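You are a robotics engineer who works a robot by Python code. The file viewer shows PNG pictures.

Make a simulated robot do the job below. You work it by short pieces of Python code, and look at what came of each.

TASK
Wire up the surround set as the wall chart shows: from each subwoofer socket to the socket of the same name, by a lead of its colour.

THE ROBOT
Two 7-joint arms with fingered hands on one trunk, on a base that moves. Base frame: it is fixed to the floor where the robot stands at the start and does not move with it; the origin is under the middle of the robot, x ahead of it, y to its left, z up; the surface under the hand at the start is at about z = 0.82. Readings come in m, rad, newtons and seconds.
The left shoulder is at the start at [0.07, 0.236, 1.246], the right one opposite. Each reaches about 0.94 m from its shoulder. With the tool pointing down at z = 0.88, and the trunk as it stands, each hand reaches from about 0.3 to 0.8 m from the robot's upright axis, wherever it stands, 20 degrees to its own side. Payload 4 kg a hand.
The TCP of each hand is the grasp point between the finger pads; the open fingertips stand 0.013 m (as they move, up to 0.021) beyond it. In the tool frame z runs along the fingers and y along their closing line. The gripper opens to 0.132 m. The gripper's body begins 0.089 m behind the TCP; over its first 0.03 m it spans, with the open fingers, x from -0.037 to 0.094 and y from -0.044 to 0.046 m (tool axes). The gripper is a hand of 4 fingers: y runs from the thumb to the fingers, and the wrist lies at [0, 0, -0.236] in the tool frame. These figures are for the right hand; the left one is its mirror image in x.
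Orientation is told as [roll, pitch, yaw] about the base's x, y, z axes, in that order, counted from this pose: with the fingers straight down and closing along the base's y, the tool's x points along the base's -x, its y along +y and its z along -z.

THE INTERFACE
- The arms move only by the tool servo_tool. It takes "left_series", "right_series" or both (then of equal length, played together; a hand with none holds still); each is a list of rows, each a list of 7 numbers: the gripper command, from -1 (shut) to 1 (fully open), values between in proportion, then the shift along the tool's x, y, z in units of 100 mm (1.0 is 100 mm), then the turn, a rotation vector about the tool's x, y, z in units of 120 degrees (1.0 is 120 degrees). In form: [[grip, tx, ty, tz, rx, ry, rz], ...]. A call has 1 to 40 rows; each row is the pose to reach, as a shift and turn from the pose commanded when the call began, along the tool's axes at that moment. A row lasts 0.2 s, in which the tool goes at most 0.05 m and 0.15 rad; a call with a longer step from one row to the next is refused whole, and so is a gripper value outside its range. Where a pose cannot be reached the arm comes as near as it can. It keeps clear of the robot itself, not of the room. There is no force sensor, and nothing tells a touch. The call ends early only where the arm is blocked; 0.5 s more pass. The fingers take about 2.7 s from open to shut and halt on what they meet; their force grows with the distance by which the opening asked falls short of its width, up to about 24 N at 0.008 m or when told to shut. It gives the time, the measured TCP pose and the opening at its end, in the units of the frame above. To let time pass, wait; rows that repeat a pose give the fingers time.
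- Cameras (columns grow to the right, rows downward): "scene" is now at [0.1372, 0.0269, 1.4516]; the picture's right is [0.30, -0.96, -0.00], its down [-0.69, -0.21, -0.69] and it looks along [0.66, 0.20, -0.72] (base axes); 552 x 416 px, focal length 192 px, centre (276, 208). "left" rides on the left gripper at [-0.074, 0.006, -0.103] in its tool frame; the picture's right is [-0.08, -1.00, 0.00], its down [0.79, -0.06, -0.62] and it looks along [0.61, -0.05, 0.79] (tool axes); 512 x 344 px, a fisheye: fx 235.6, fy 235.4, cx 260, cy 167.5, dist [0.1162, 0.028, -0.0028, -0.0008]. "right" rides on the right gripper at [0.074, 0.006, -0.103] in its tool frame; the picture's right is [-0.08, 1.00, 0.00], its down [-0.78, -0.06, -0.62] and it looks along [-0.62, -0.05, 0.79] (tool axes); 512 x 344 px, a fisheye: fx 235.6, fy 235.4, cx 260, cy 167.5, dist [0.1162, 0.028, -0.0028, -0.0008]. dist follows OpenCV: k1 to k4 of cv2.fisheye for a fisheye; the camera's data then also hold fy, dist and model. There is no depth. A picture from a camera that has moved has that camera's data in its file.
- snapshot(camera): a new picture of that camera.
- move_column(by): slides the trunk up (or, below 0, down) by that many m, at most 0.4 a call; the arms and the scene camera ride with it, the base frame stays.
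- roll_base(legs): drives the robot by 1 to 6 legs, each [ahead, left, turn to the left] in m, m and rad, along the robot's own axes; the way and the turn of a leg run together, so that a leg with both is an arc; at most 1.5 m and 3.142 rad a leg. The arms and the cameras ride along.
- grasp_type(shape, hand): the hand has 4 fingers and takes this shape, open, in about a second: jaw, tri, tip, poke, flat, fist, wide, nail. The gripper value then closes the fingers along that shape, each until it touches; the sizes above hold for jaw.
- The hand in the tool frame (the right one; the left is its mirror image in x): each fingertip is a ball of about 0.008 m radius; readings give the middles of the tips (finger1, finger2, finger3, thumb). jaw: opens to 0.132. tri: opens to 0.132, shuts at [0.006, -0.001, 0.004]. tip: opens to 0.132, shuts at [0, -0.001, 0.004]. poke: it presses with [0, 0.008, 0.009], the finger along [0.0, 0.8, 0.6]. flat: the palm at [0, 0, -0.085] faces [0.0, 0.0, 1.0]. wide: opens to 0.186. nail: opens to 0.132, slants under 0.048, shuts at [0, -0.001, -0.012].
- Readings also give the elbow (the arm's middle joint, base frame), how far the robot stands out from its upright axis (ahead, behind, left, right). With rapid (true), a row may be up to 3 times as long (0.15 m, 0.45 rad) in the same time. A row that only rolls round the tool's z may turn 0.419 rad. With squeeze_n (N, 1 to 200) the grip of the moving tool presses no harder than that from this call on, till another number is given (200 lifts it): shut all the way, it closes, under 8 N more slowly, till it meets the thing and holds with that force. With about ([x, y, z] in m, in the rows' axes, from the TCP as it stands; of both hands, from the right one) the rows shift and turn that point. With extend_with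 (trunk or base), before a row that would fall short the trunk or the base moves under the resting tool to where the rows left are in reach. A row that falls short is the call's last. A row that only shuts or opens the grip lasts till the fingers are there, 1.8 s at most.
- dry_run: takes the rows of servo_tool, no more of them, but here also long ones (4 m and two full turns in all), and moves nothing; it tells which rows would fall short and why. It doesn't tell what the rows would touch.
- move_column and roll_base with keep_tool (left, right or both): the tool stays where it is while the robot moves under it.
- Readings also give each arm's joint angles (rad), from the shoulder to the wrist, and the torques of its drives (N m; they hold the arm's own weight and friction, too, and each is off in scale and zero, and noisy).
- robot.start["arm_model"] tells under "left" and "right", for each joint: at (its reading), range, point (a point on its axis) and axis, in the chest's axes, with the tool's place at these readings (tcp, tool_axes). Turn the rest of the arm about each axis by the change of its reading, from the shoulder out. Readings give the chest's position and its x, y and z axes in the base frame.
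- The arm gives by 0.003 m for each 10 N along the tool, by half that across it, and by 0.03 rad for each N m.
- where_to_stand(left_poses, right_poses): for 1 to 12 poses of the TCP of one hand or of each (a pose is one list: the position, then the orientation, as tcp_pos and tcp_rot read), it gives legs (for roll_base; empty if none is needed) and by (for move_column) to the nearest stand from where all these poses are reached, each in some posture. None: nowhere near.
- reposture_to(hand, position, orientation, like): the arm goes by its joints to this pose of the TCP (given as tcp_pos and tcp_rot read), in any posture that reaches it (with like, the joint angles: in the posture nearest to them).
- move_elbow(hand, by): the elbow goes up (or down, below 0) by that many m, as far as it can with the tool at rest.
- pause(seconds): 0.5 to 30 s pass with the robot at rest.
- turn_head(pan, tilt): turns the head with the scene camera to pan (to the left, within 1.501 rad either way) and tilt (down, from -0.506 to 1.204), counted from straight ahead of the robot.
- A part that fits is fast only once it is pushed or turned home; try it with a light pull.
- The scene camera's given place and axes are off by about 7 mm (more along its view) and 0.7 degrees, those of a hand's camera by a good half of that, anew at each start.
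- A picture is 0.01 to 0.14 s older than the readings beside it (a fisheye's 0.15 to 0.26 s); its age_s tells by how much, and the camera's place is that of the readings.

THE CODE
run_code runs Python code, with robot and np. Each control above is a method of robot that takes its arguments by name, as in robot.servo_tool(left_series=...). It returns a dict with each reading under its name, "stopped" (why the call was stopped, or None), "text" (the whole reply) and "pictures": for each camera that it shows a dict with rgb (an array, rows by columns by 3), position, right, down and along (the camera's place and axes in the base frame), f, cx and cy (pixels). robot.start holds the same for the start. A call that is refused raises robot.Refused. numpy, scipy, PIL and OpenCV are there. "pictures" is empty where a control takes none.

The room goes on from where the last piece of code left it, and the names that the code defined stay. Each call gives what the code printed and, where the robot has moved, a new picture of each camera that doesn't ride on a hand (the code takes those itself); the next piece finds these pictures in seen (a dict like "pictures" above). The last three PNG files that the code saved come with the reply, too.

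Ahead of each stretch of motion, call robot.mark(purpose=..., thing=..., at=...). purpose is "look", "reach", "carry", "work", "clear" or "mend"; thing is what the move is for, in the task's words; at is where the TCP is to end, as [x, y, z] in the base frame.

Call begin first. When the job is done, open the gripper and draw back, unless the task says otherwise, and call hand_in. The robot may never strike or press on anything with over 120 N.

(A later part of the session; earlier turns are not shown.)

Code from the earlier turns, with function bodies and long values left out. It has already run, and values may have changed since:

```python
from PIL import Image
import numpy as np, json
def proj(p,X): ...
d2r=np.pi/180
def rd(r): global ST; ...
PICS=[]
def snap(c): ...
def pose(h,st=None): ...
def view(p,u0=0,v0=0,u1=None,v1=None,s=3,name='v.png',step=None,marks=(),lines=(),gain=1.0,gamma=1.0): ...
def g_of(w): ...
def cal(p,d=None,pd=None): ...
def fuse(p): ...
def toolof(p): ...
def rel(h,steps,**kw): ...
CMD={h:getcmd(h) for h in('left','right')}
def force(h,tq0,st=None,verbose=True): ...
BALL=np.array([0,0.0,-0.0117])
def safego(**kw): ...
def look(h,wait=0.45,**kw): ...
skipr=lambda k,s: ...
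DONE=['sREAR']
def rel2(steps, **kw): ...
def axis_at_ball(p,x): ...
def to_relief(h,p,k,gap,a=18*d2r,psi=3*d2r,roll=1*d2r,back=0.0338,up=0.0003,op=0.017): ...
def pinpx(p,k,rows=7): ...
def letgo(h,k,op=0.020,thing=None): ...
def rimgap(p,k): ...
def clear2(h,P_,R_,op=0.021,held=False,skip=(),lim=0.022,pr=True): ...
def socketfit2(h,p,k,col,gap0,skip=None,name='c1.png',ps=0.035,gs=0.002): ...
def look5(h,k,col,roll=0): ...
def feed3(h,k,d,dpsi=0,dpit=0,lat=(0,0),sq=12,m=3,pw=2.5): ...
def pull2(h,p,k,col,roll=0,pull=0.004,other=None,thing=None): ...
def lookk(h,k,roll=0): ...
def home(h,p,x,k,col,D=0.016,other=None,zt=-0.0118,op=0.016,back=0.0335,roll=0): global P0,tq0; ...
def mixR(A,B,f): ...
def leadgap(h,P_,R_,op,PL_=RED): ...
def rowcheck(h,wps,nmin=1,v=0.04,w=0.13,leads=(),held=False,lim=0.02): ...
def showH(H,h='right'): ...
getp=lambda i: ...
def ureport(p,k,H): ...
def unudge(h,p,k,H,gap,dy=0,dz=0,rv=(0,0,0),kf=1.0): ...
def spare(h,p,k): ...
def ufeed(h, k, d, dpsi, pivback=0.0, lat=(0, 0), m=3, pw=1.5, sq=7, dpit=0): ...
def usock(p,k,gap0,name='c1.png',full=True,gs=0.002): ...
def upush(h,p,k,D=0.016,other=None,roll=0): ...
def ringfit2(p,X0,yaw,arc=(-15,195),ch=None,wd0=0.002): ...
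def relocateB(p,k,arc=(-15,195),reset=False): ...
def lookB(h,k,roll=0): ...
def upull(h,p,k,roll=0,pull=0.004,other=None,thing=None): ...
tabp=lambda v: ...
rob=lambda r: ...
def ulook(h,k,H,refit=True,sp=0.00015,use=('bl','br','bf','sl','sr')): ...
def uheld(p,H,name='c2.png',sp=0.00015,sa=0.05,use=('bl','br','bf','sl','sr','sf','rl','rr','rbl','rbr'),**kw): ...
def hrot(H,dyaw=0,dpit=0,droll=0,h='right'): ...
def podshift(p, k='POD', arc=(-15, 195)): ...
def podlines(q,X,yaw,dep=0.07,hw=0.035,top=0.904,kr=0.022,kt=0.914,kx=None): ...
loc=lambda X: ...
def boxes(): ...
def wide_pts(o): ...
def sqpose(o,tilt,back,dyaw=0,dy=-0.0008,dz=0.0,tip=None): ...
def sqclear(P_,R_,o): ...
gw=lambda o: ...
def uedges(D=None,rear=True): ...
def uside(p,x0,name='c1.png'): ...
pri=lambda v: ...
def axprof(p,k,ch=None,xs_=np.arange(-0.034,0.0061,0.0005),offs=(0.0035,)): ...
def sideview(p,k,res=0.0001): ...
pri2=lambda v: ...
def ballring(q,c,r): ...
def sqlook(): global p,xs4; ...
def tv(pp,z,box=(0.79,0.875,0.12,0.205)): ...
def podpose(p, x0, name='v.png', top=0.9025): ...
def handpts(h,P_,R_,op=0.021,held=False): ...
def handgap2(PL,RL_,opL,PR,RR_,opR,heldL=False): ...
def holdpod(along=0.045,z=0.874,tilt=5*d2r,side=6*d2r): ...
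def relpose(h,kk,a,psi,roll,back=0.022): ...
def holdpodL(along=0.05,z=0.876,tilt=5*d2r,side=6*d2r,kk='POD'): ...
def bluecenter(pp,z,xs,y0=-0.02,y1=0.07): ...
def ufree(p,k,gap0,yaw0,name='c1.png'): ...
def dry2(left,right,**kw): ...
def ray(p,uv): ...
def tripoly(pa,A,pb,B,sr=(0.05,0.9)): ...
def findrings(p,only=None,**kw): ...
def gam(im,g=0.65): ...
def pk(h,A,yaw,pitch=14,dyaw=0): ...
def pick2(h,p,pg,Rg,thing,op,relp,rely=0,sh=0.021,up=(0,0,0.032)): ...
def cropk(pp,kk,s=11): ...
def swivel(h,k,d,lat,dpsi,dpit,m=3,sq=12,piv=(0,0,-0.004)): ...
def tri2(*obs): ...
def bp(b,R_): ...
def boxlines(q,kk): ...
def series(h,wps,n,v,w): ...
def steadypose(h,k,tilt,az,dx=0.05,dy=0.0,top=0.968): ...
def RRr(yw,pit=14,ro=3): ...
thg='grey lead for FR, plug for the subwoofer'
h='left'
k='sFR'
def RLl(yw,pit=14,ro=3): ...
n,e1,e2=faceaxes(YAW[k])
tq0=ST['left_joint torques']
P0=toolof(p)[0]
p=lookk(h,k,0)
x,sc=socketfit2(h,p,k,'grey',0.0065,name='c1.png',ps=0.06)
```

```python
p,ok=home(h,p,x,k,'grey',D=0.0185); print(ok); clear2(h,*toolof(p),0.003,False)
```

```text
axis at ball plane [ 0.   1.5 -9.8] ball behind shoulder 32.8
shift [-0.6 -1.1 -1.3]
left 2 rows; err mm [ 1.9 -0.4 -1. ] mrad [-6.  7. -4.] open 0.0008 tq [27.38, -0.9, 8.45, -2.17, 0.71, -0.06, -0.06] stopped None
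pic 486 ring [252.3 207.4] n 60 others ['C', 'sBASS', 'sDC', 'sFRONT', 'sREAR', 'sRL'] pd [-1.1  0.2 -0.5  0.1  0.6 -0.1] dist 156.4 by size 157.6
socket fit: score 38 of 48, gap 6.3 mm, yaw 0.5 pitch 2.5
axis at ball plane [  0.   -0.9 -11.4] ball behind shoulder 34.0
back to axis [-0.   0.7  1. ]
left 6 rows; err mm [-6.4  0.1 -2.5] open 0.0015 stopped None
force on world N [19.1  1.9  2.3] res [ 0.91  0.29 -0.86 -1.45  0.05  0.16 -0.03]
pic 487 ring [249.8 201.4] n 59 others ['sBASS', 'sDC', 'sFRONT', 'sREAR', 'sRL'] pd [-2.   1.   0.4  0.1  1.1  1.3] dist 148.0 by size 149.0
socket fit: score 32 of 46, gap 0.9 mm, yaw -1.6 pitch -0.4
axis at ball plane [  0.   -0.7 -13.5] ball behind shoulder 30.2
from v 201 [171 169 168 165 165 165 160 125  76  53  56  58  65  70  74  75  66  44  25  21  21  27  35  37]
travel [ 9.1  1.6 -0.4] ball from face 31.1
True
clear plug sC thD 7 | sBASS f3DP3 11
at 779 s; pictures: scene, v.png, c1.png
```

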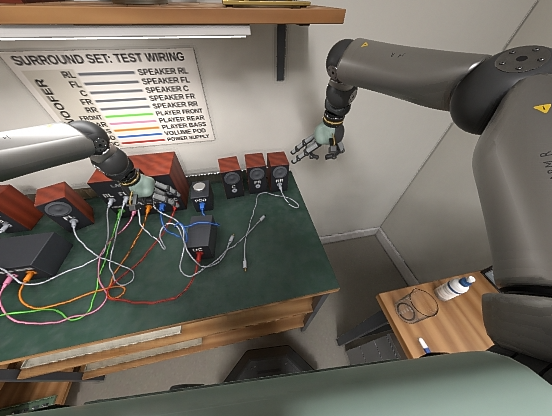

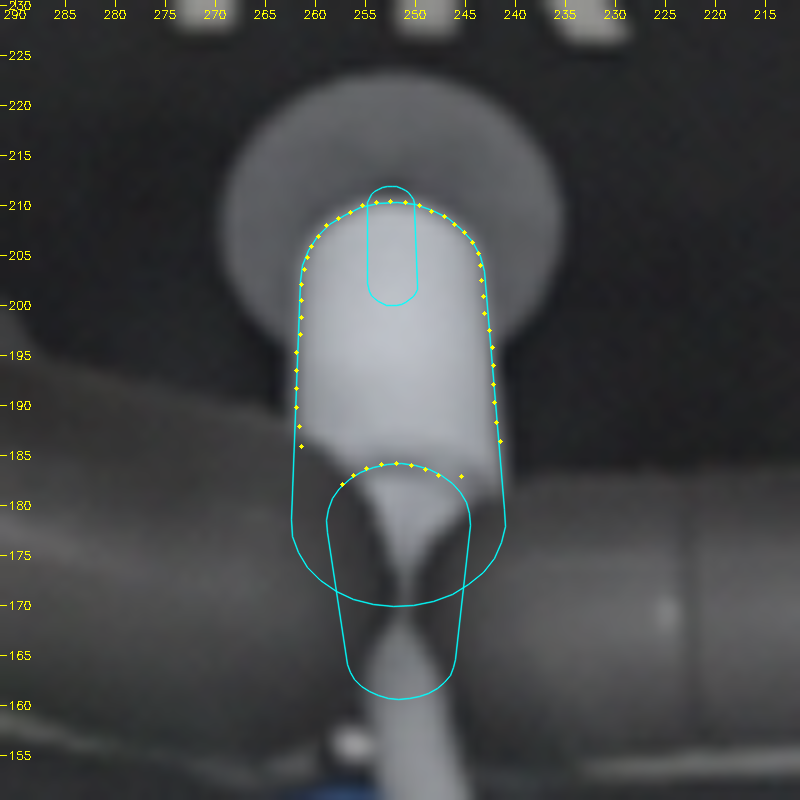

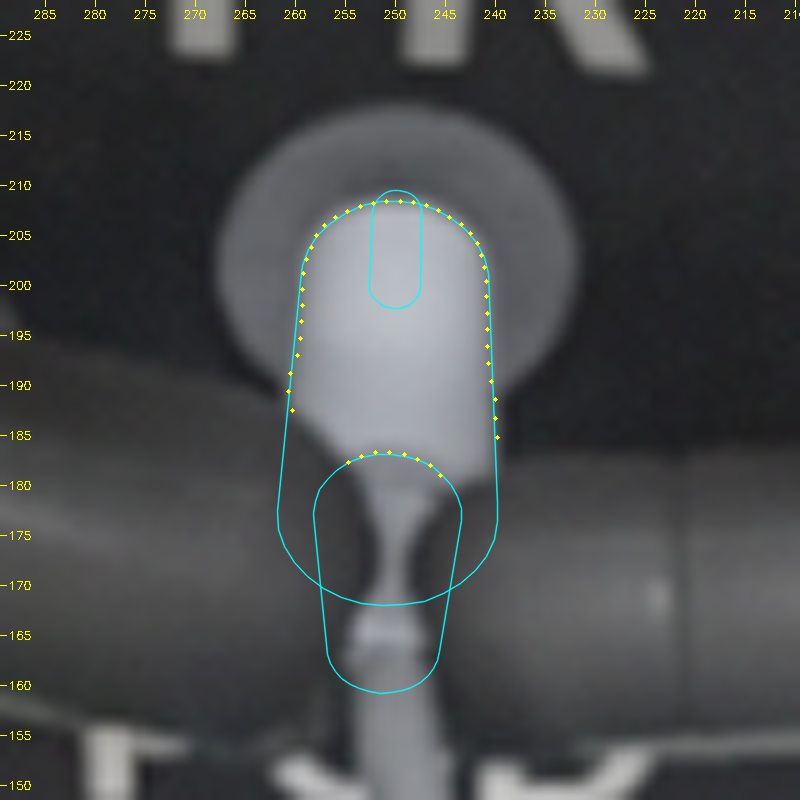

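```python
d=n*0.0028-e1*0.0011-e2*0.0002
rel2({h:[(-1,d*0.5),(-1,d)]},squeeze_n=20); F=force(h,tq0)
p=lookk(h,k,0); x,sc=socketfit2(h,p,k,'grey',0.0,skip=skipr); axis_at_ball(p,x); rimgap(p,k)
```

```text
left 2 rows; err mm [-8.8  1.3 -2.4] open 0.0017 stopped None
force on world N [23.3  3.8  1.3] res [ 1.22 -0.45 -1.34 -2.91  0.06  0.28 -0.08]
pic 488 ring [250.3 201.2] n 60 others ['sBASS', 'sDC', 'sFRONT', 'sRL'] pd [-1.6  0.7  0.2  0.4  0.8  0.9] dist 147.2 by size 149.1
socket fit: score 31 of 45, gap 0.4 mm, yaw 0.0 pitch 3.9
axis at ball plane [  0.   -0.2 -11.7] ball behind shoulder 30.0
from v 201 [158 156 156 154 153 154 151 124  84  57  55  59  64  66  70  69  55  34  21  20  20  28  44  46]
at 780 s; pictures: scene, c1.png
```

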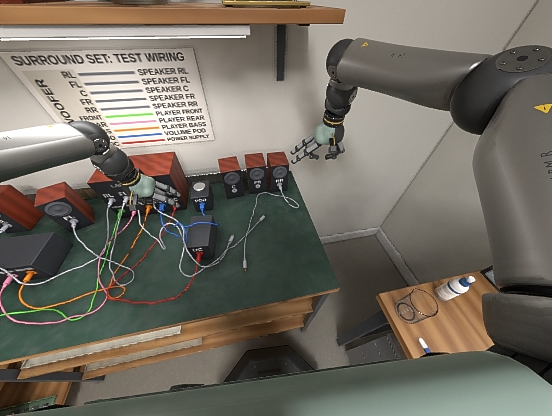

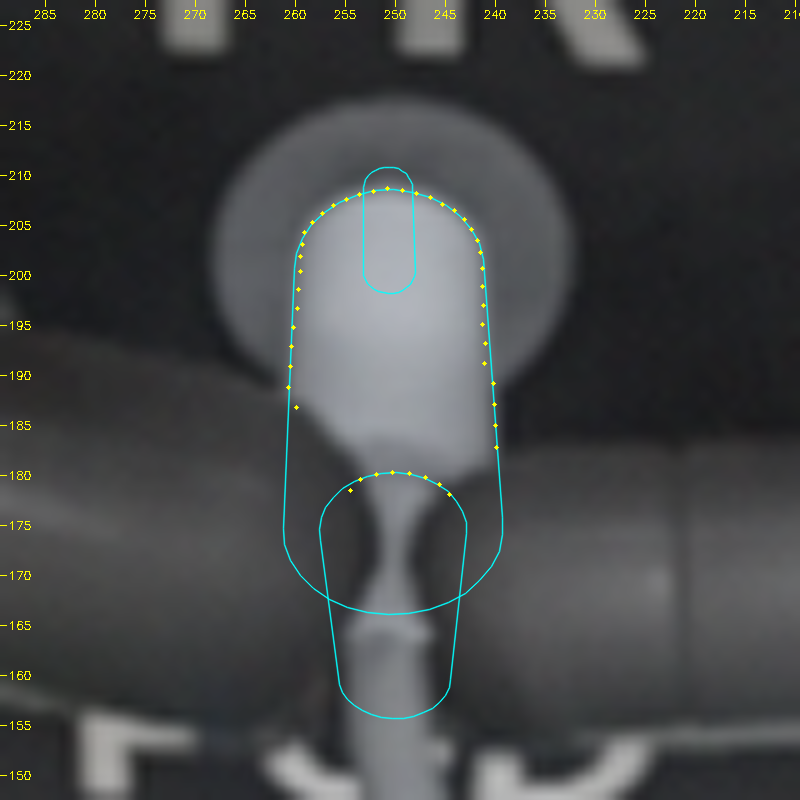

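```python
p,ok=pull2(h,p,k,'grey',0,pull=0.004,thing=thg); x,sc=socketfit2(h,p,k,'grey',0.0,skip=skipr); rimgap(p,k); print(ok)
Image.fromarray(np.concatenate([sideview(p,'sC'),sideview(p,'sRL')],0)).save('v.png')
```

```text
left 3 rows; err mm [ 1.8 -0.6 -1.4] open 0.0008 stopped None
force on world N [-2.8 -1.9 -0. ] res [ 0.04 -0.1   0.15  1.26 -0.02 -0.11 -0.06]
pic 489 ring [252. 201.] n 60 others ['C', 'sBASS', 'sDC', 'sFRONT', 'sREAR', 'sRL'] pd [ 0.4  0.7 -0.4  0.6 -0.1  0.3] dist 149.5 by size 150.3
tip - socket mm: depth -2.8 left -0.0 up -3.2 | axis yaw -1.8 pitch 10.5
moved back 1.9 mm
socket fit: score 35 of 44, gap 0.2 mm, yaw 0.6 pitch 2.5
from v 200 [149 147 145 144 142 141 142 139 114  77  51  50  55  56  58  61  60  44  24  17  17  21  27  35]
True
at 781 s; pictures: scene, c2.png, c1.png, v.png
```

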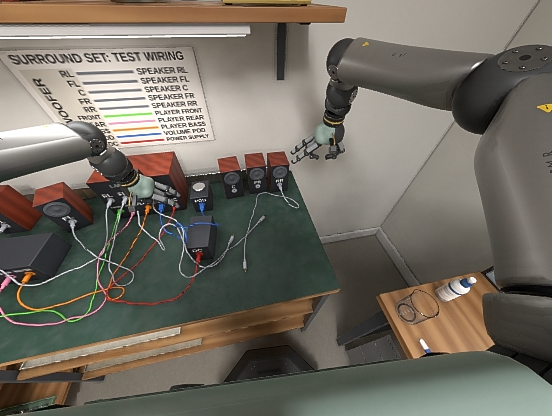

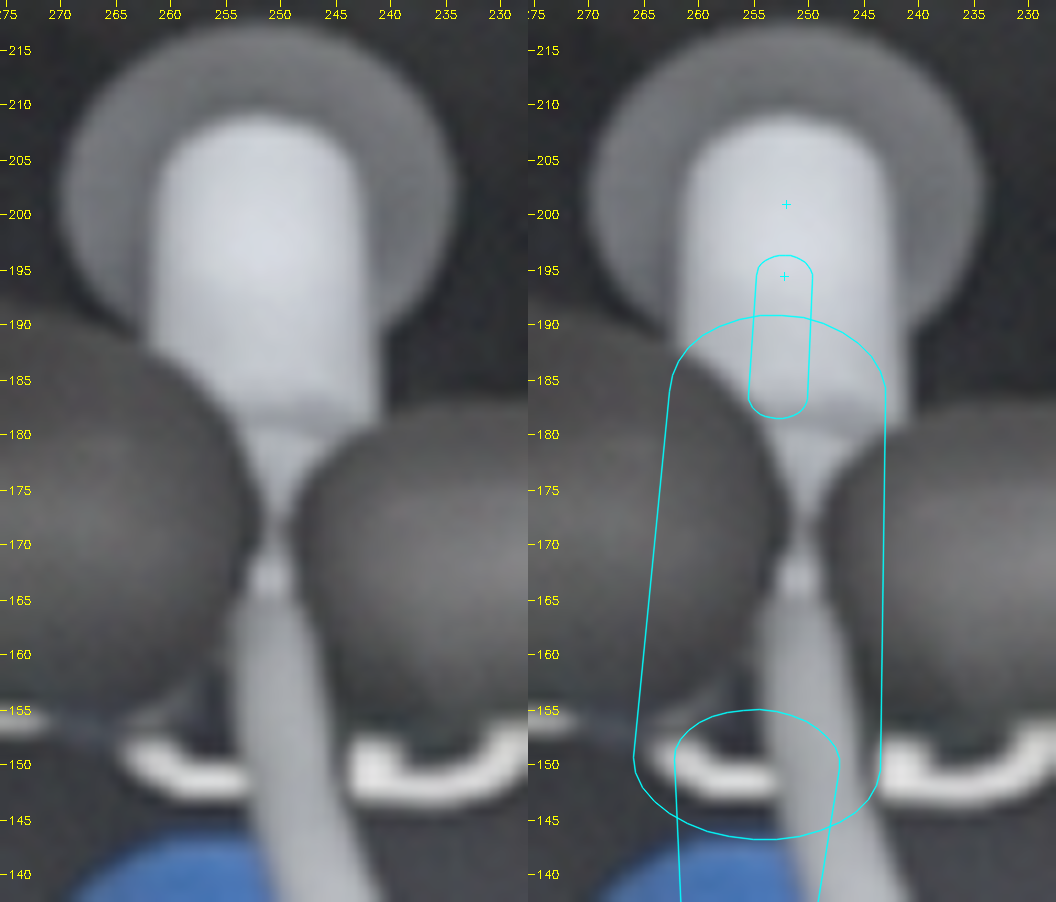

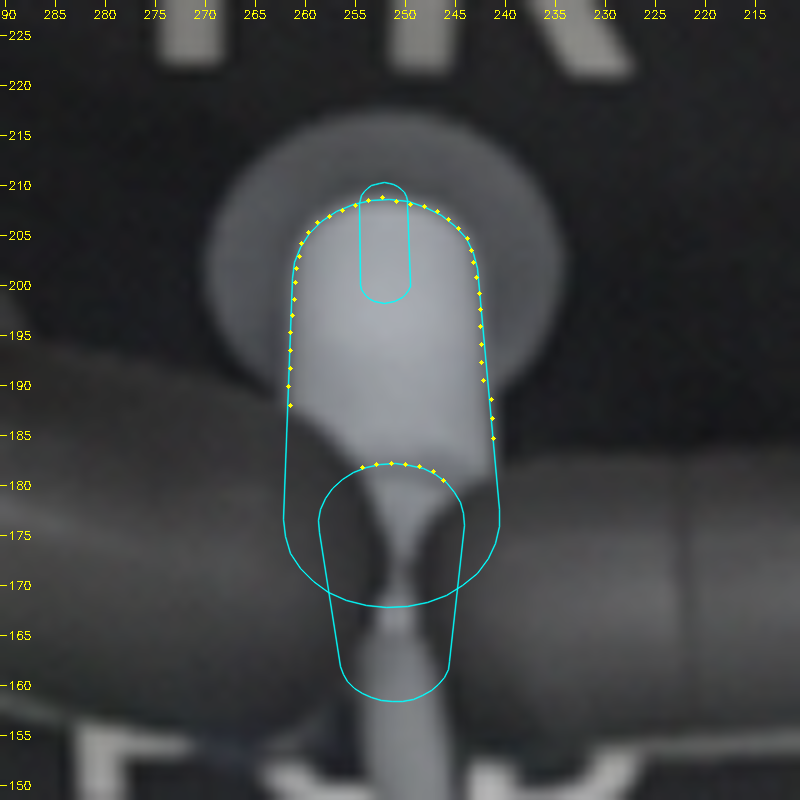

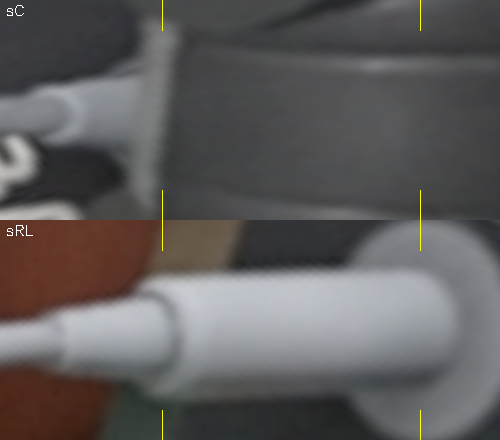

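```python
DONE.append('sFR')
aw=letgo(h,k,op=0.02,thing=thg)
ps=fuse(snap('scene')); view(ps,140,195,280,295,s=7,name='v.png',gamma=0.75)
Rc=RLl(-5,8,5)
wps=[aw,(np.array([0.76,0.25,1.0]),mixR(aw[1],Rc,0.5)),(np.array([0.62,0.14,0.99]),Rc)]
rowcheck(h,wps,lim=0.02)
robot.mark(purpose='reach',thing='grey lead for C, near its speaker plug',at=[0.57,0.12,0.86])
safego(left=wps[:2])
p=look(h,keep=False); Image.fromarray(np.concatenate([sideview(p,kk) for kk in('sFR','sC','sFL','sRL')],0)).save('c2.png'); view(p,s=2,name='c1.png',gamma=0.75)
```

```text
left 2 rows; err mm [ 1.3 -1.  -1.1] mrad [-7.  3. -7.] open 0.0179 tq [27.67, -0.75, 8.43, -1.34, 0.69, -0.21, -0.08] stopped None
left 10 rows {'plug sFR': (8.0, 'th', 0), 'plug sC': (12.0, 'thD', 0), 'sBASS': (19.0, 'f3DP3', 0)}
6 rows; every row is in reach
left
left 6 rows; err mm [ 2.9  1.9 -0.9] mrad [-2. -2.  4.] open 0.0209 tq [24.82, -2.64, 9.12, -1.65, 0.48, 0.04, -0.07] stopped None
pic 491 pd [-0.6 -0.5  1.1 -0.3 -0.  -1.2] {'C': [0.1, 0.4], 'FL': [0.7, -0.5], 'RR': [-1.0, -1.4], 'sBASS': [-0.1, 0.1], 'sDC': [-0.1, -0.1], 'sFL': [-0.1, 0.1], 'sRL': [-0.1, 0.3]}
at 783 s; pictures: scene, v.png, c2.png, c1.png
```

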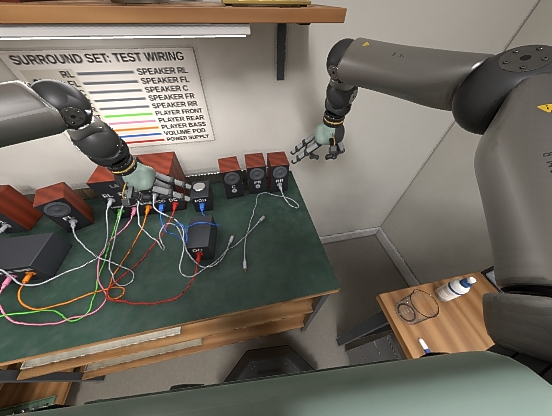

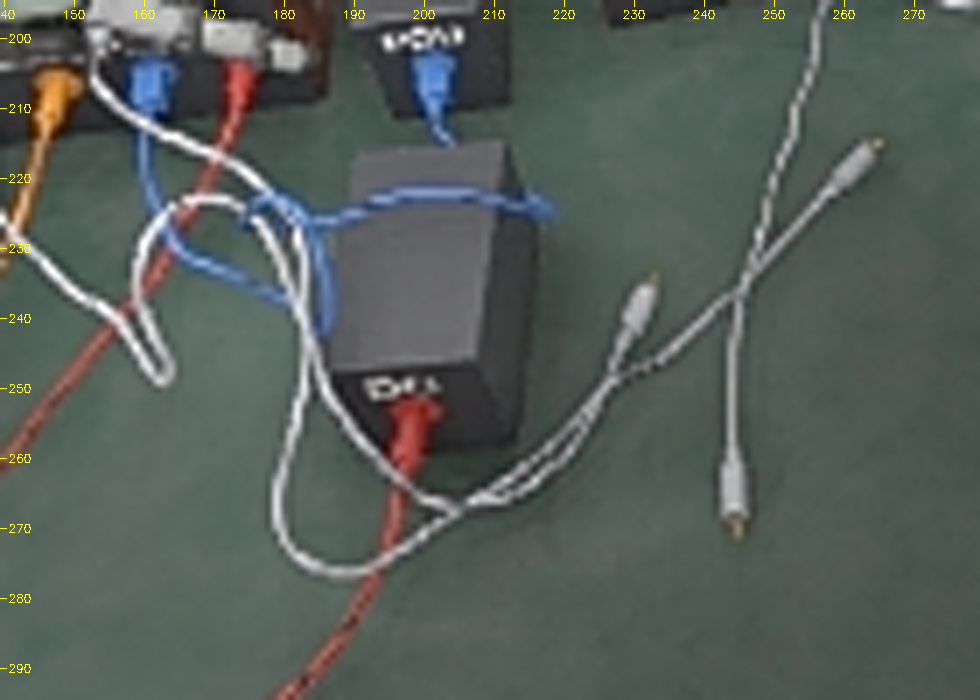

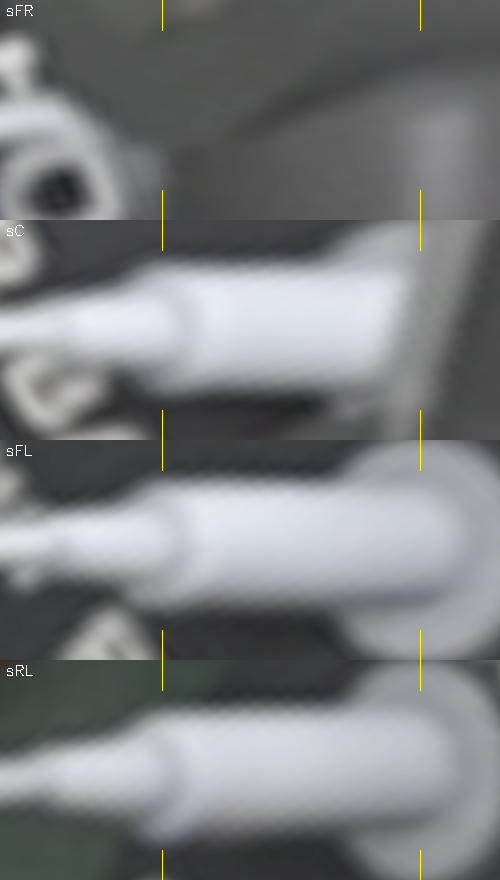

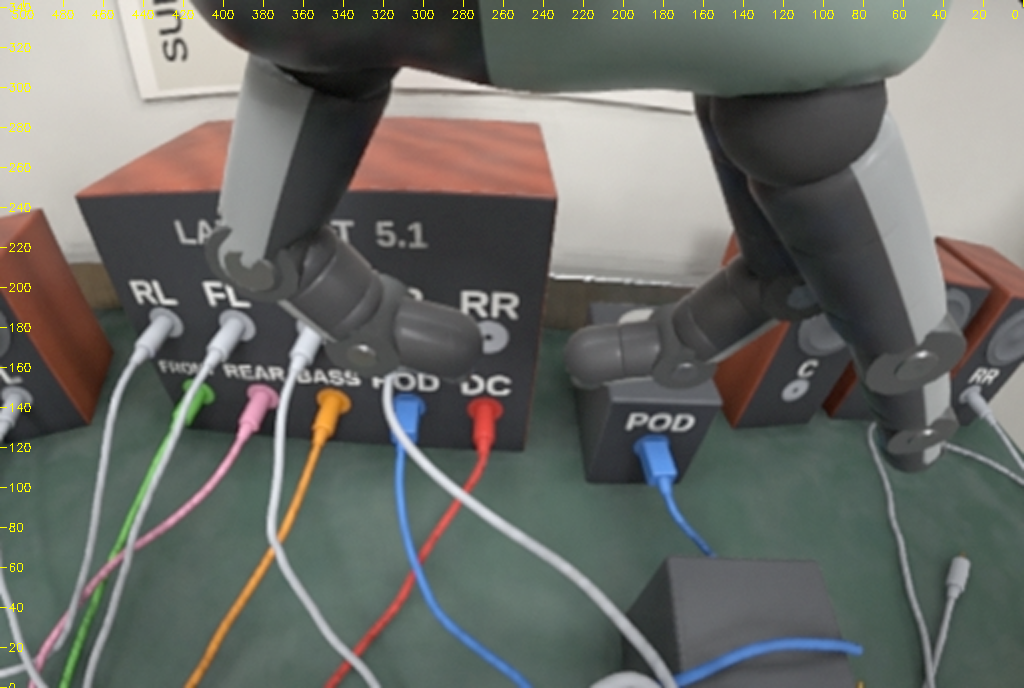

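```python
Rc=RLl(-12,8,12); Cc=np.array([0.58,0.212,0.865])
pre=Cc-Rc@BALL-Rc[:,2]*0.07
wps=[(np.array([0.66,0.225,0.99]),mixR(CMD[h][1],Rc,0.6)),(pre,Rc)]
rowcheck(h,wps,lim=0.03)
robot.mark(purpose='reach',thing='grey lead for FR, its loop round the power supply',at=[float(a) for a in Cc])
safego(left=wps)
p=look(h,keep=False); ps=fuse(snap('scene')); c=proj(cal(p),Cc)[0]
view(p,s=2,name='c1.png',gamma=0.75,marks=[c]); view(ps,140,195,280,295,s=7,name='v.png',gamma=0.75)
```

```text
left 7 rows {}
7 rows; every row is in reach
left
left 7 rows; err mm [ 2.4 -0.6  0.8] mrad [-2.  1. -2.] open 0.0209 tq [16.44, -2.05, 8.33, 0.62, 0.81, 0.15, -0.12] stopped None
pic 492 pd [-0.2  0.4  0.8  2.  -1.3  0.8] {'sDC': [0.0, -0.6], 'sFL': [0.0, 0.2], 'sRL': [0.1, 0.3]}
at 785 s; pictures: scene, c1.png, v.png
```

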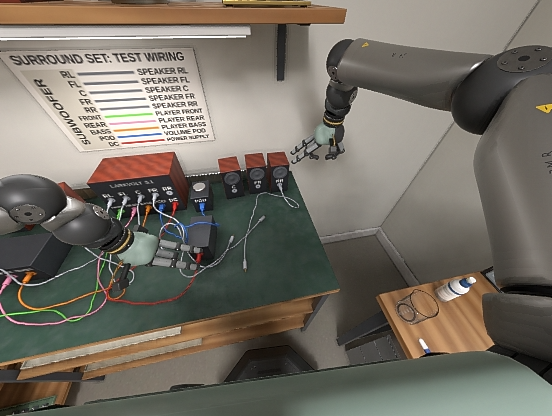

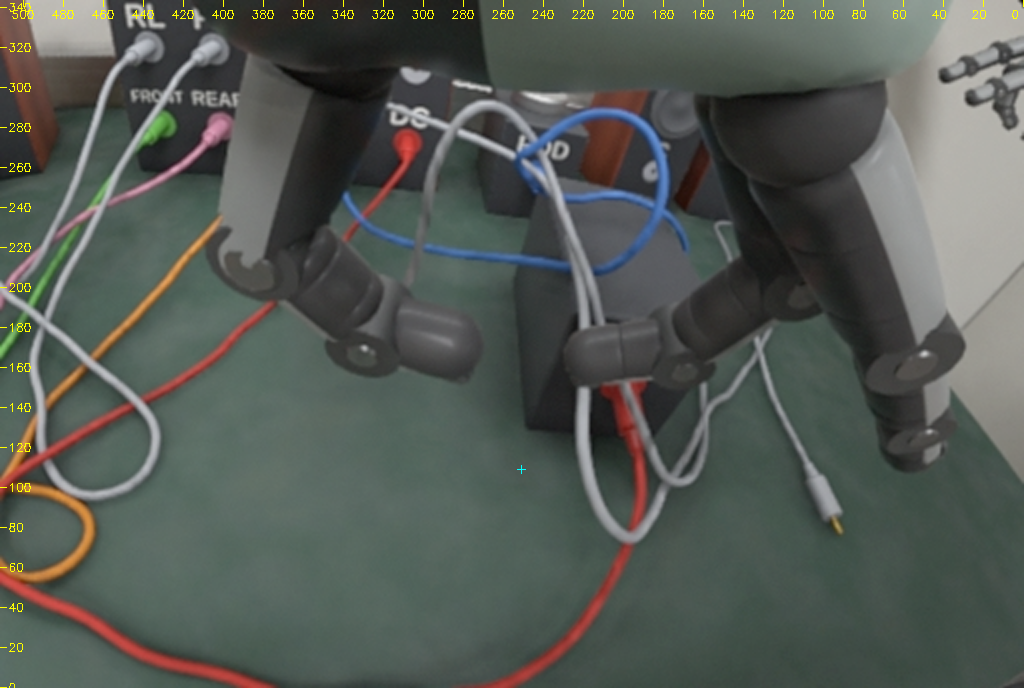

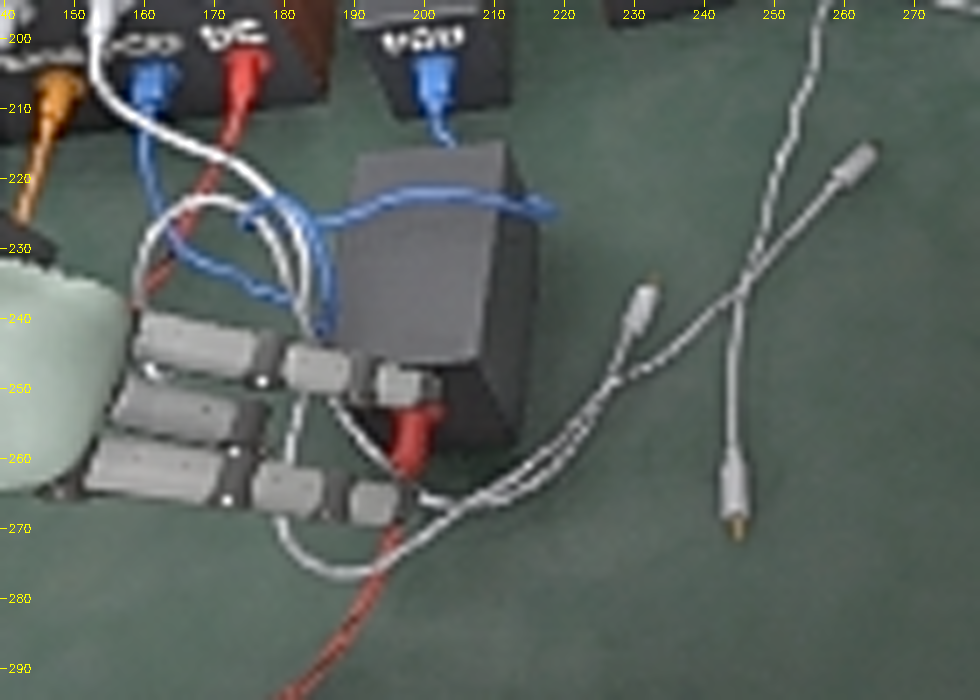

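```python
ps0=[x for x in PICS if x['cam']=='scene'][-2]; ps0=fuse(ps0) if False else ps0
view(p,140,55,270,300,s=4,name='c1.png',gamma=0.75,step=10)
G4s=[(178,222),(182,228),(183,236),(183,245),(182,253),(180,261),(179,268),(181,273.5),(188,276.5),(195,274.5),(201,270),(207,266),(215,261),(223,255),(228,249),(236,244),(246,235)]
G3s=[(168,223),(176,225),(180,231),(182,238),(184,245),(187,252),(192,258.5),(198,264),(205,267),(213,265),(221,259),(226,251),(229,244)]
print('g4');print(tripoly(p,[(228,230),(222,205),(220,185),(220,150),(220,130),(218,110),(213,92),(205,78),(196,74),(187,83),(178,102)],ps0,G4s,sr=(0.06,0.35)).round(3))
print('g3');print(tripoly(p,[(226,230),(216,200),(212,185),(198,150),(190,130),(183,113),(173,102),(164,107),(160,125),(160,145)],ps0,G3s,sr=(0.06,0.35)).round(3))
print(cal(p)['position'],cal(ps0)['position'])
```

```text
g4
[[0.668 0.191 0.919 0.018]
 [0.641 0.19  0.912 0.116]
 [0.623 0.191 0.906 0.134]
 [0.593 0.196 0.899 0.065]
 [0.578 0.198 0.896 0.039]
 [0.565 0.199 0.892 0.073]
 [0.554 0.196 0.887 0.142]
 [0.549 0.186 0.875 0.036]
 [0.55  0.174 0.864 0.013]
 [0.56  0.157 0.855 0.014]
 [0.546 0.187 0.914 0.083]]
g3
[[0.659 0.193 0.924 0.009]
 [0.634 0.187 0.913 0.075]
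 [0.624 0.183 0.906 0.11 ]
 [0.601 0.172 0.891 0.048]
 [0.59  0.163 0.879 0.116]
 [0.582 0.152 0.867 0.055]
 [0.576 0.139 0.857 0.017]
 [0.594 0.107 0.833 0.052]
 [0.622 0.083 0.824 0.017]
 [0.58  0.158 0.912 0.029]]
[0.4928408  0.26393895 1.01643131] [ 0.27314544 -0.02274887  1.43724039]
at 785 s; pictures: c1.png
```

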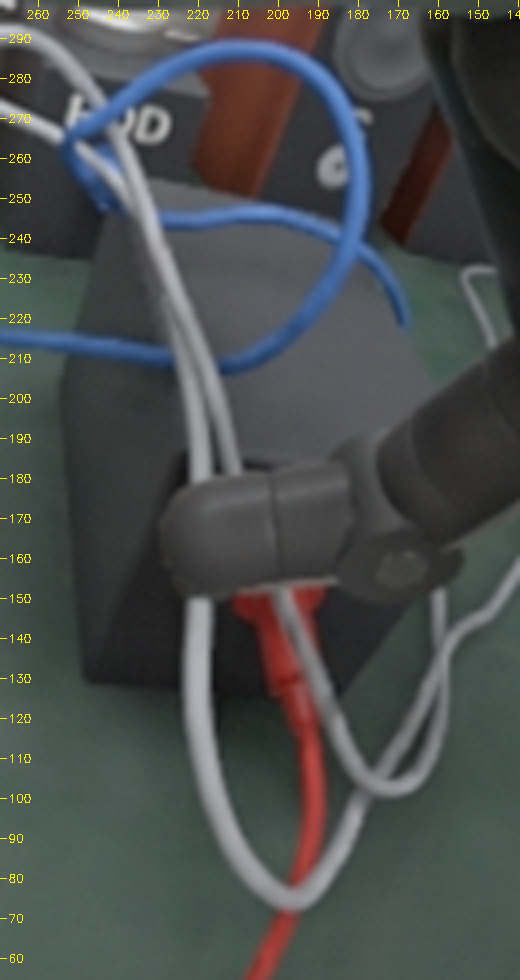

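```python
view(p,195,175,275,295,s=9,name='c1.png',gamma=0.8,step=10)
view(ps0,165,212,200,265,s=18,name='v.png',gamma=0.8,step=5)
```

```text
at 785 s; pictures: c1.png, v.png
```

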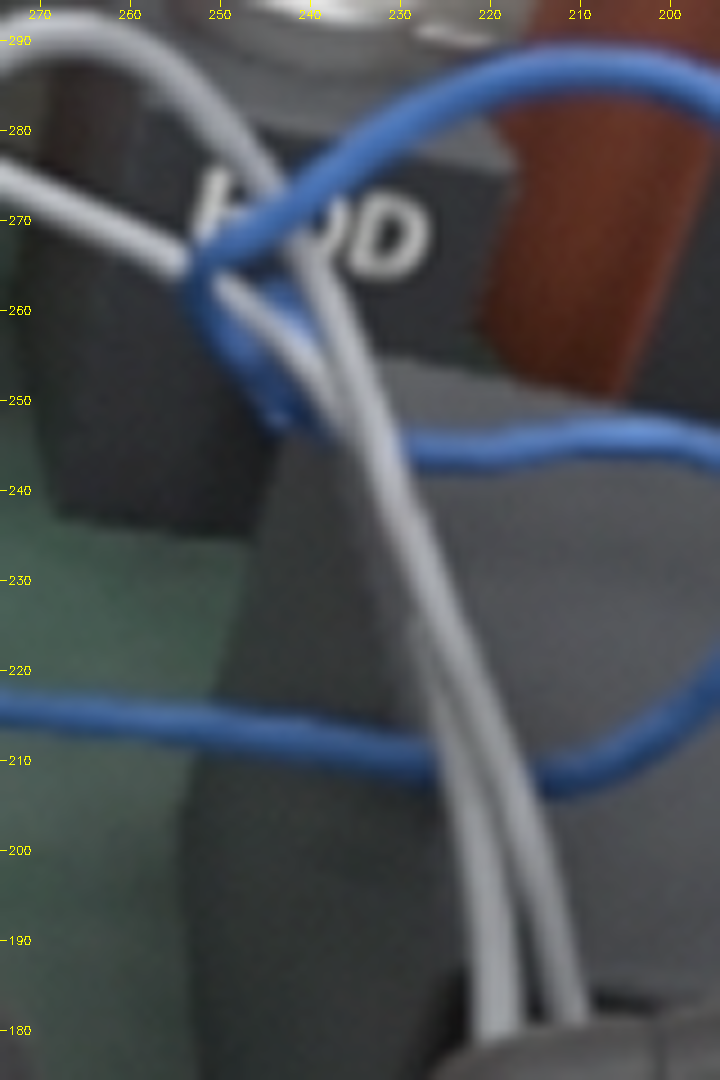

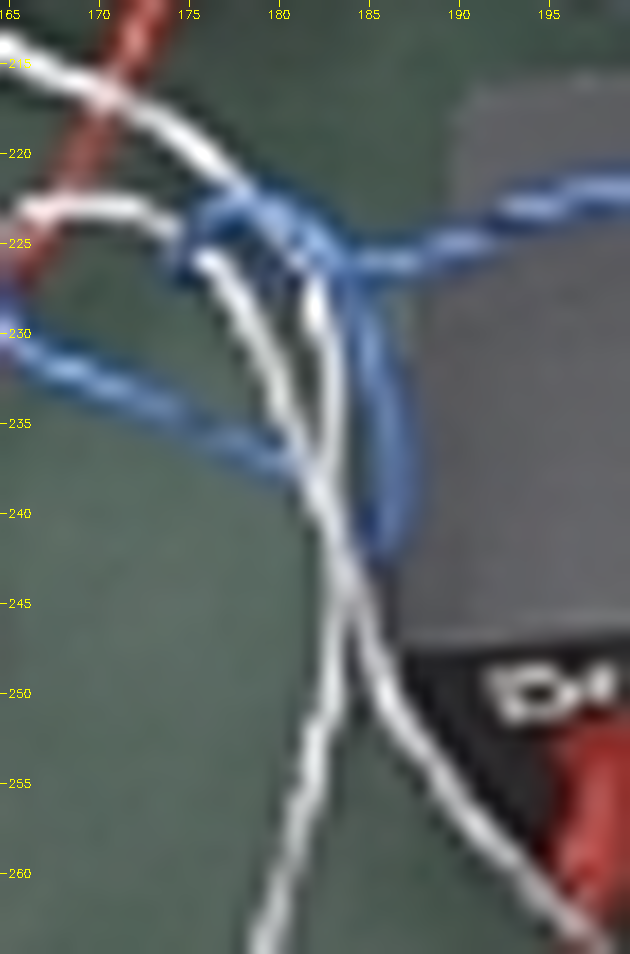

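```python
import inspect
p=look('left',keep=False); ps=snap('scene'); pr_=snap('right')
view(p,s=2,name='a.png',gamma=0.8); view(ps,150,60,480,330,4,name='b.png',gamma=0.8); view(pr_,s=2,name='c.png',gamma=0.8)
print(pose('left'),pose('right')); print(CMD)
```

```text
pic 494 pd [-0.2  0.5  0.8  1.9 -1.3  0.8] {'sDC': [0.0, -0.5], 'sFL': [-0.0, 0.2], 'sRL': [0.1, 0.3]}
(array([0.577 , 0.2248, 0.9223]), array([[ 0.97447539, -0.20479671,  0.09195668],
       [-0.17892869, -0.95592165, -0.23280532],
       [ 0.13558114,  0.21040937, -0.96816613]])) (array([ 0.82  , -0.307 ,  1.0409]), array([[-0.96916765,  0.1775748 ,  0.17082524],
       [ 0.17435719,  0.98410287, -0.03378031],
       [-0.17410814, -0.00295418, -0.98472211]]))
{'left': (array([0.57455914, 0.22542794, 0.92147103]), array([[ 0.97464441, -0.20336832,  0.09332525],
       [-0.17758491, -0.95677273, -0.23032487],
       [ 0.13613183,  0.20791169, -0.96862834]])), 'right': (array([ 0.82, -0.31,  1.04]), array([[-0.96984631,  0.17364818,  0.17101007],
       [ 0.17101007,  0.98480775, -0.03015369],
       [-0.17364818,  0.        , -0.98480775]]))}
at 785 s; pictures: a.png, b.png, c.png
```

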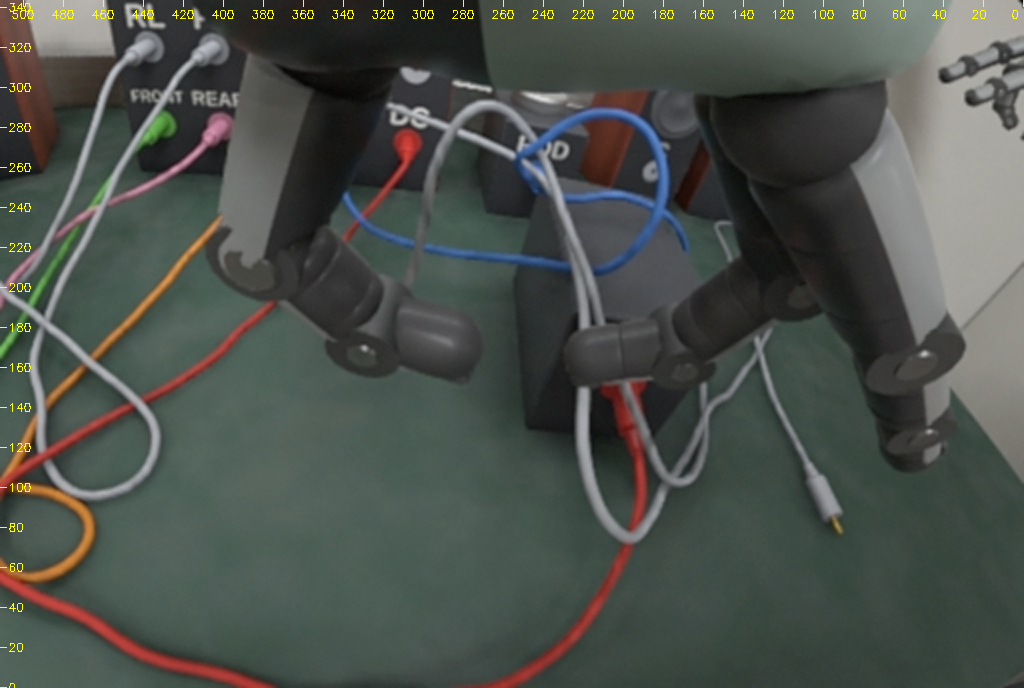

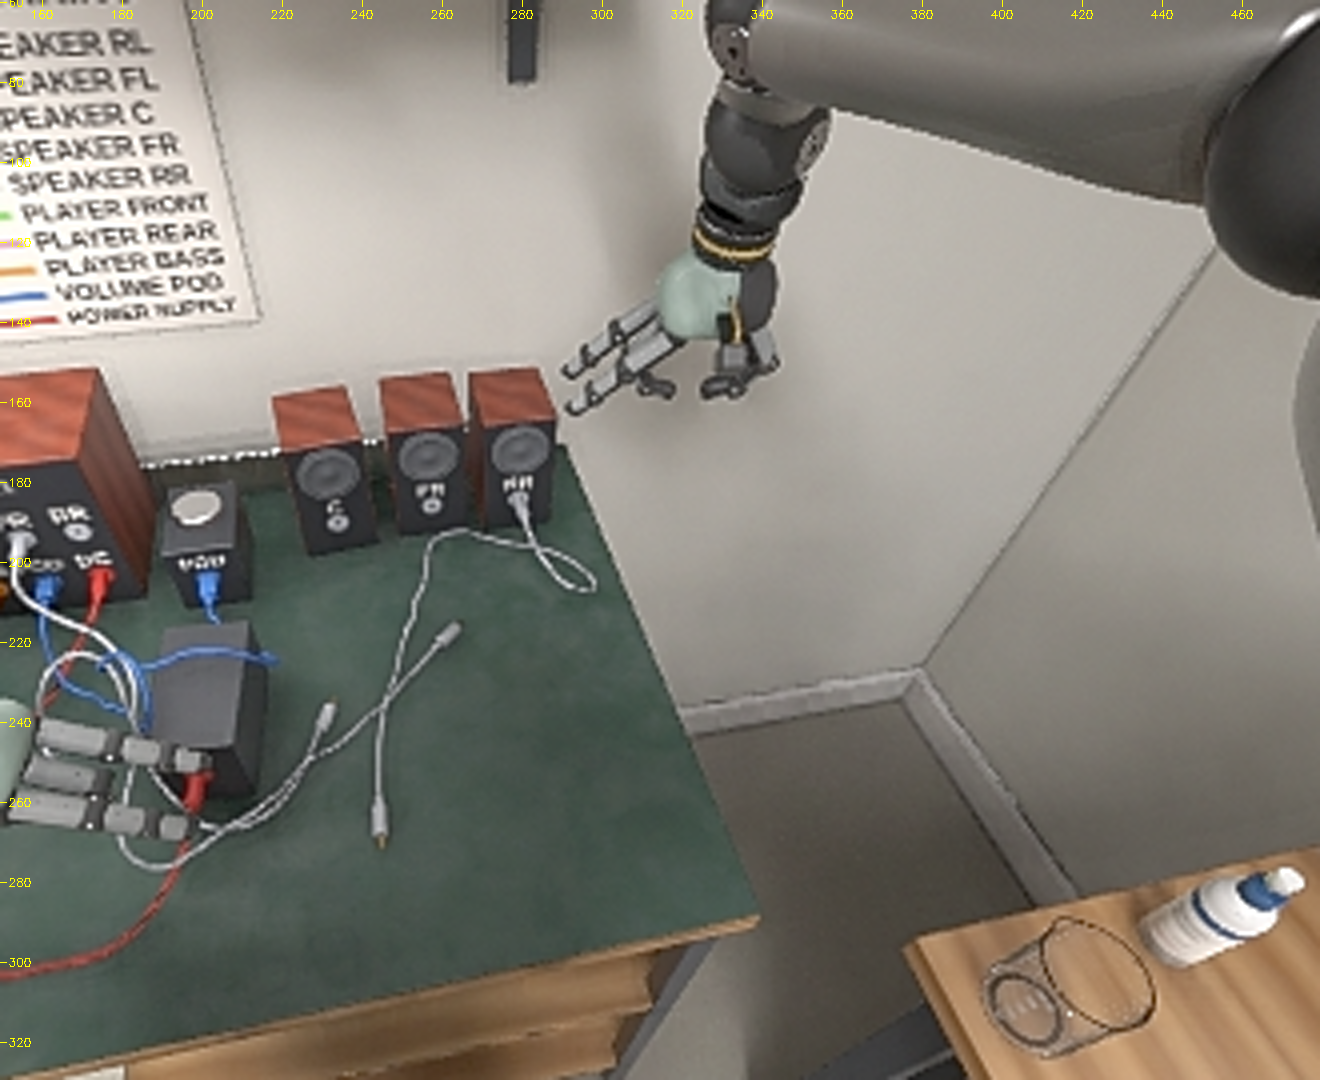

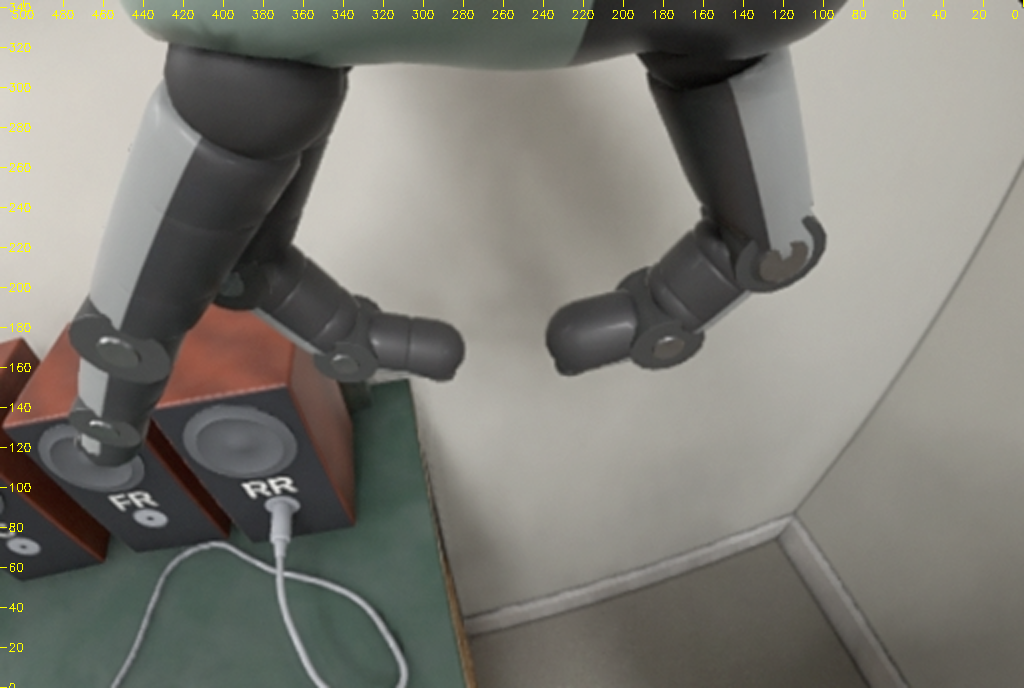

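```python
G4=np.array([(0.70,0.20,0.92),(0.623,0.191,0.906),(0.578,0.198,0.896),(0.55,0.174,0.864),(0.58,0.12,0.83),(0.655,0.06,0.828),(0.70,0.0,0.823),(0.768,-0.0856,0.826)])
G3=np.array([(0.70,0.20,0.925),(0.624,0.183,0.906),(0.601,0.172,0.891),(0.576,0.139,0.857),(0.594,0.107,0.833),(0.622,0.083,0.823),(0.69,0.048,0.826)])
q=cal(p); qs=cal(ps)
view(p,120,40,300,300,4,name='a.png',gamma=0.8,marks=list(proj(q,G4))+list(proj(q,G3)))
view(ps,150,195,280,290,9,name='b.png',gamma=0.8,marks=list(proj(qs,G4))+list(proj(qs,G3)))
c=np.array([0.578,0.198,0.896]); Rg=RLl(-7,12,10); pg=c-Rg@np.array([0,0,-0.011])
clear2('left',pg,Rg,0.02); print(leadgap('left',pg,Rg,0.02,G3))
```

```text
clear 
(np.float64(16.9), 'f2')
at 785 s; pictures: a.png, b.png
```

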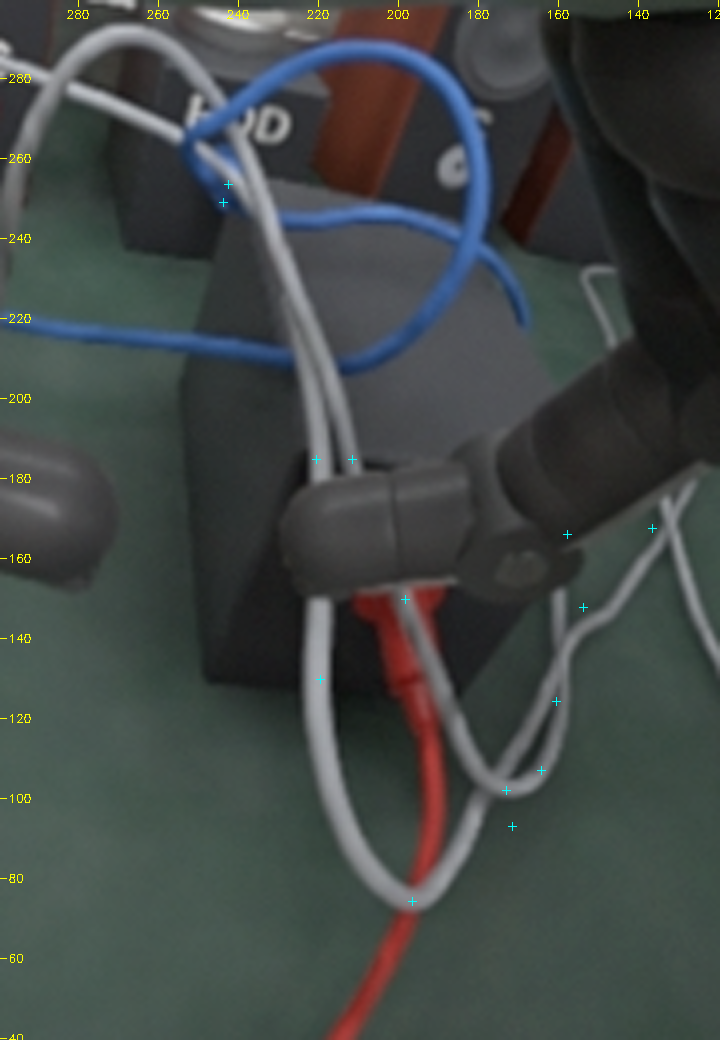

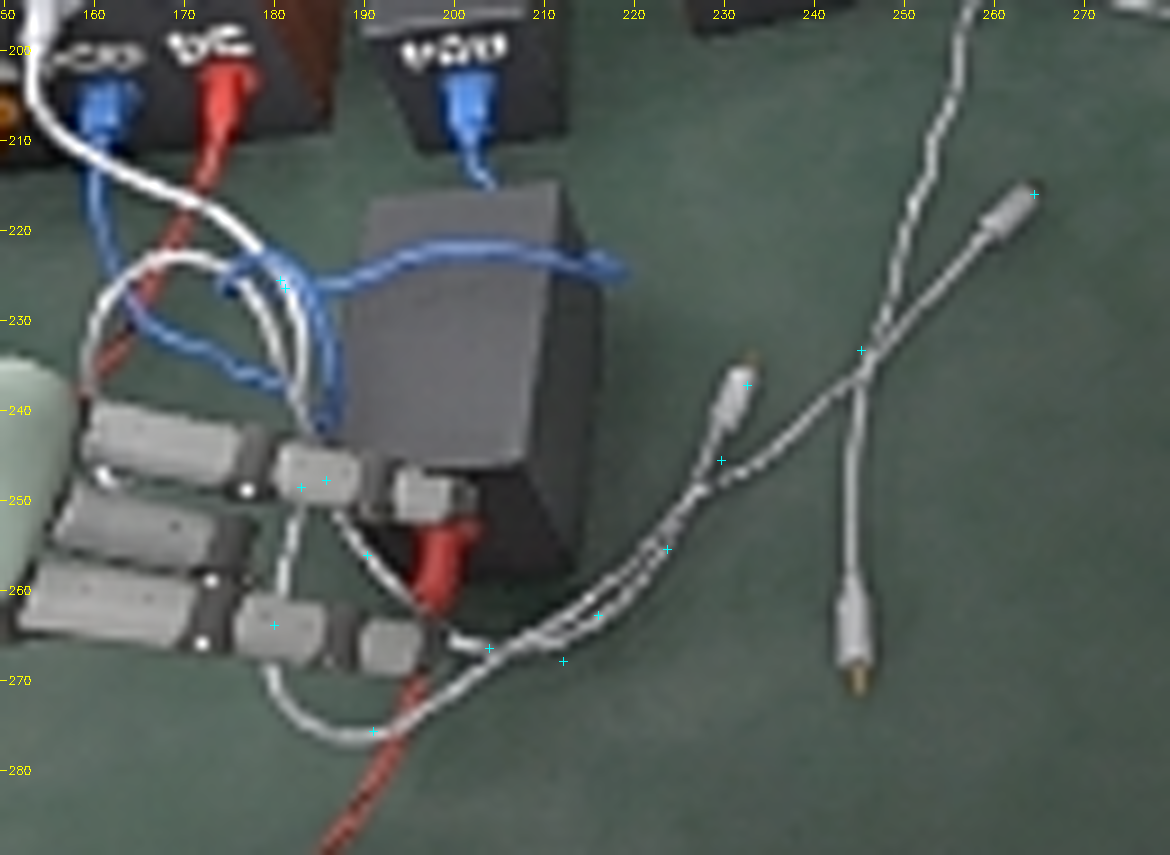

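```python
h='left'
c=np.array([0.578,0.198,0.896]); Rg=RLl(-7,12,10); pg=c-Rg@np.array([0,0,-0.011])
off=pose(h)[0]-CMD[h][0]; print(off)
pg=pg-0.5*off
robot.mark(purpose='reach',thing='grey lead for speaker FR',at=[float(a) for a in pg])
mid=pg+np.array([0,0.002,0.022])
safego(left=[(mid,mixR(CMD[h][1],Rg,0.8),g_of(0.02)),(pg,Rg,g_of(0.02))],nmin=4)
p=look(h,keep=False); P_,R_=toolof(p); q=cal(p)
view(p,170,90,330,260,5,name='a.png',gamma=0.8,marks=[proj(q,c)[0],proj(q,P_+R_@BALL)[0]])
print(P_+R_@BALL)
view(snap('scene'),150,195,280,290,9,name='b.png',gamma=0.8)
```

```text
[ 0.00244086 -0.00062794  0.00082897]
4 rows; every row is in reach
left
left 4 rows; err mm [ 1.7  1.1 -0.8] mrad [-4.  7. -2.] open 0.0209 tq [17.08, -1.54, 7.52, 2.36, 0.84, -0.06, -0.05] stopped None
pic 497 pd [-0.1  0.1  0.2  0.7 -0.4  0.3] {'sDC': [-0.0, -0.1], 'sFRONT': [0.1, 0.1], 'sRL': [0.1, 0.2]}
[0.5780898  0.2004294  0.89555365]
at 786 s; pictures: scene, a.png, b.png
```

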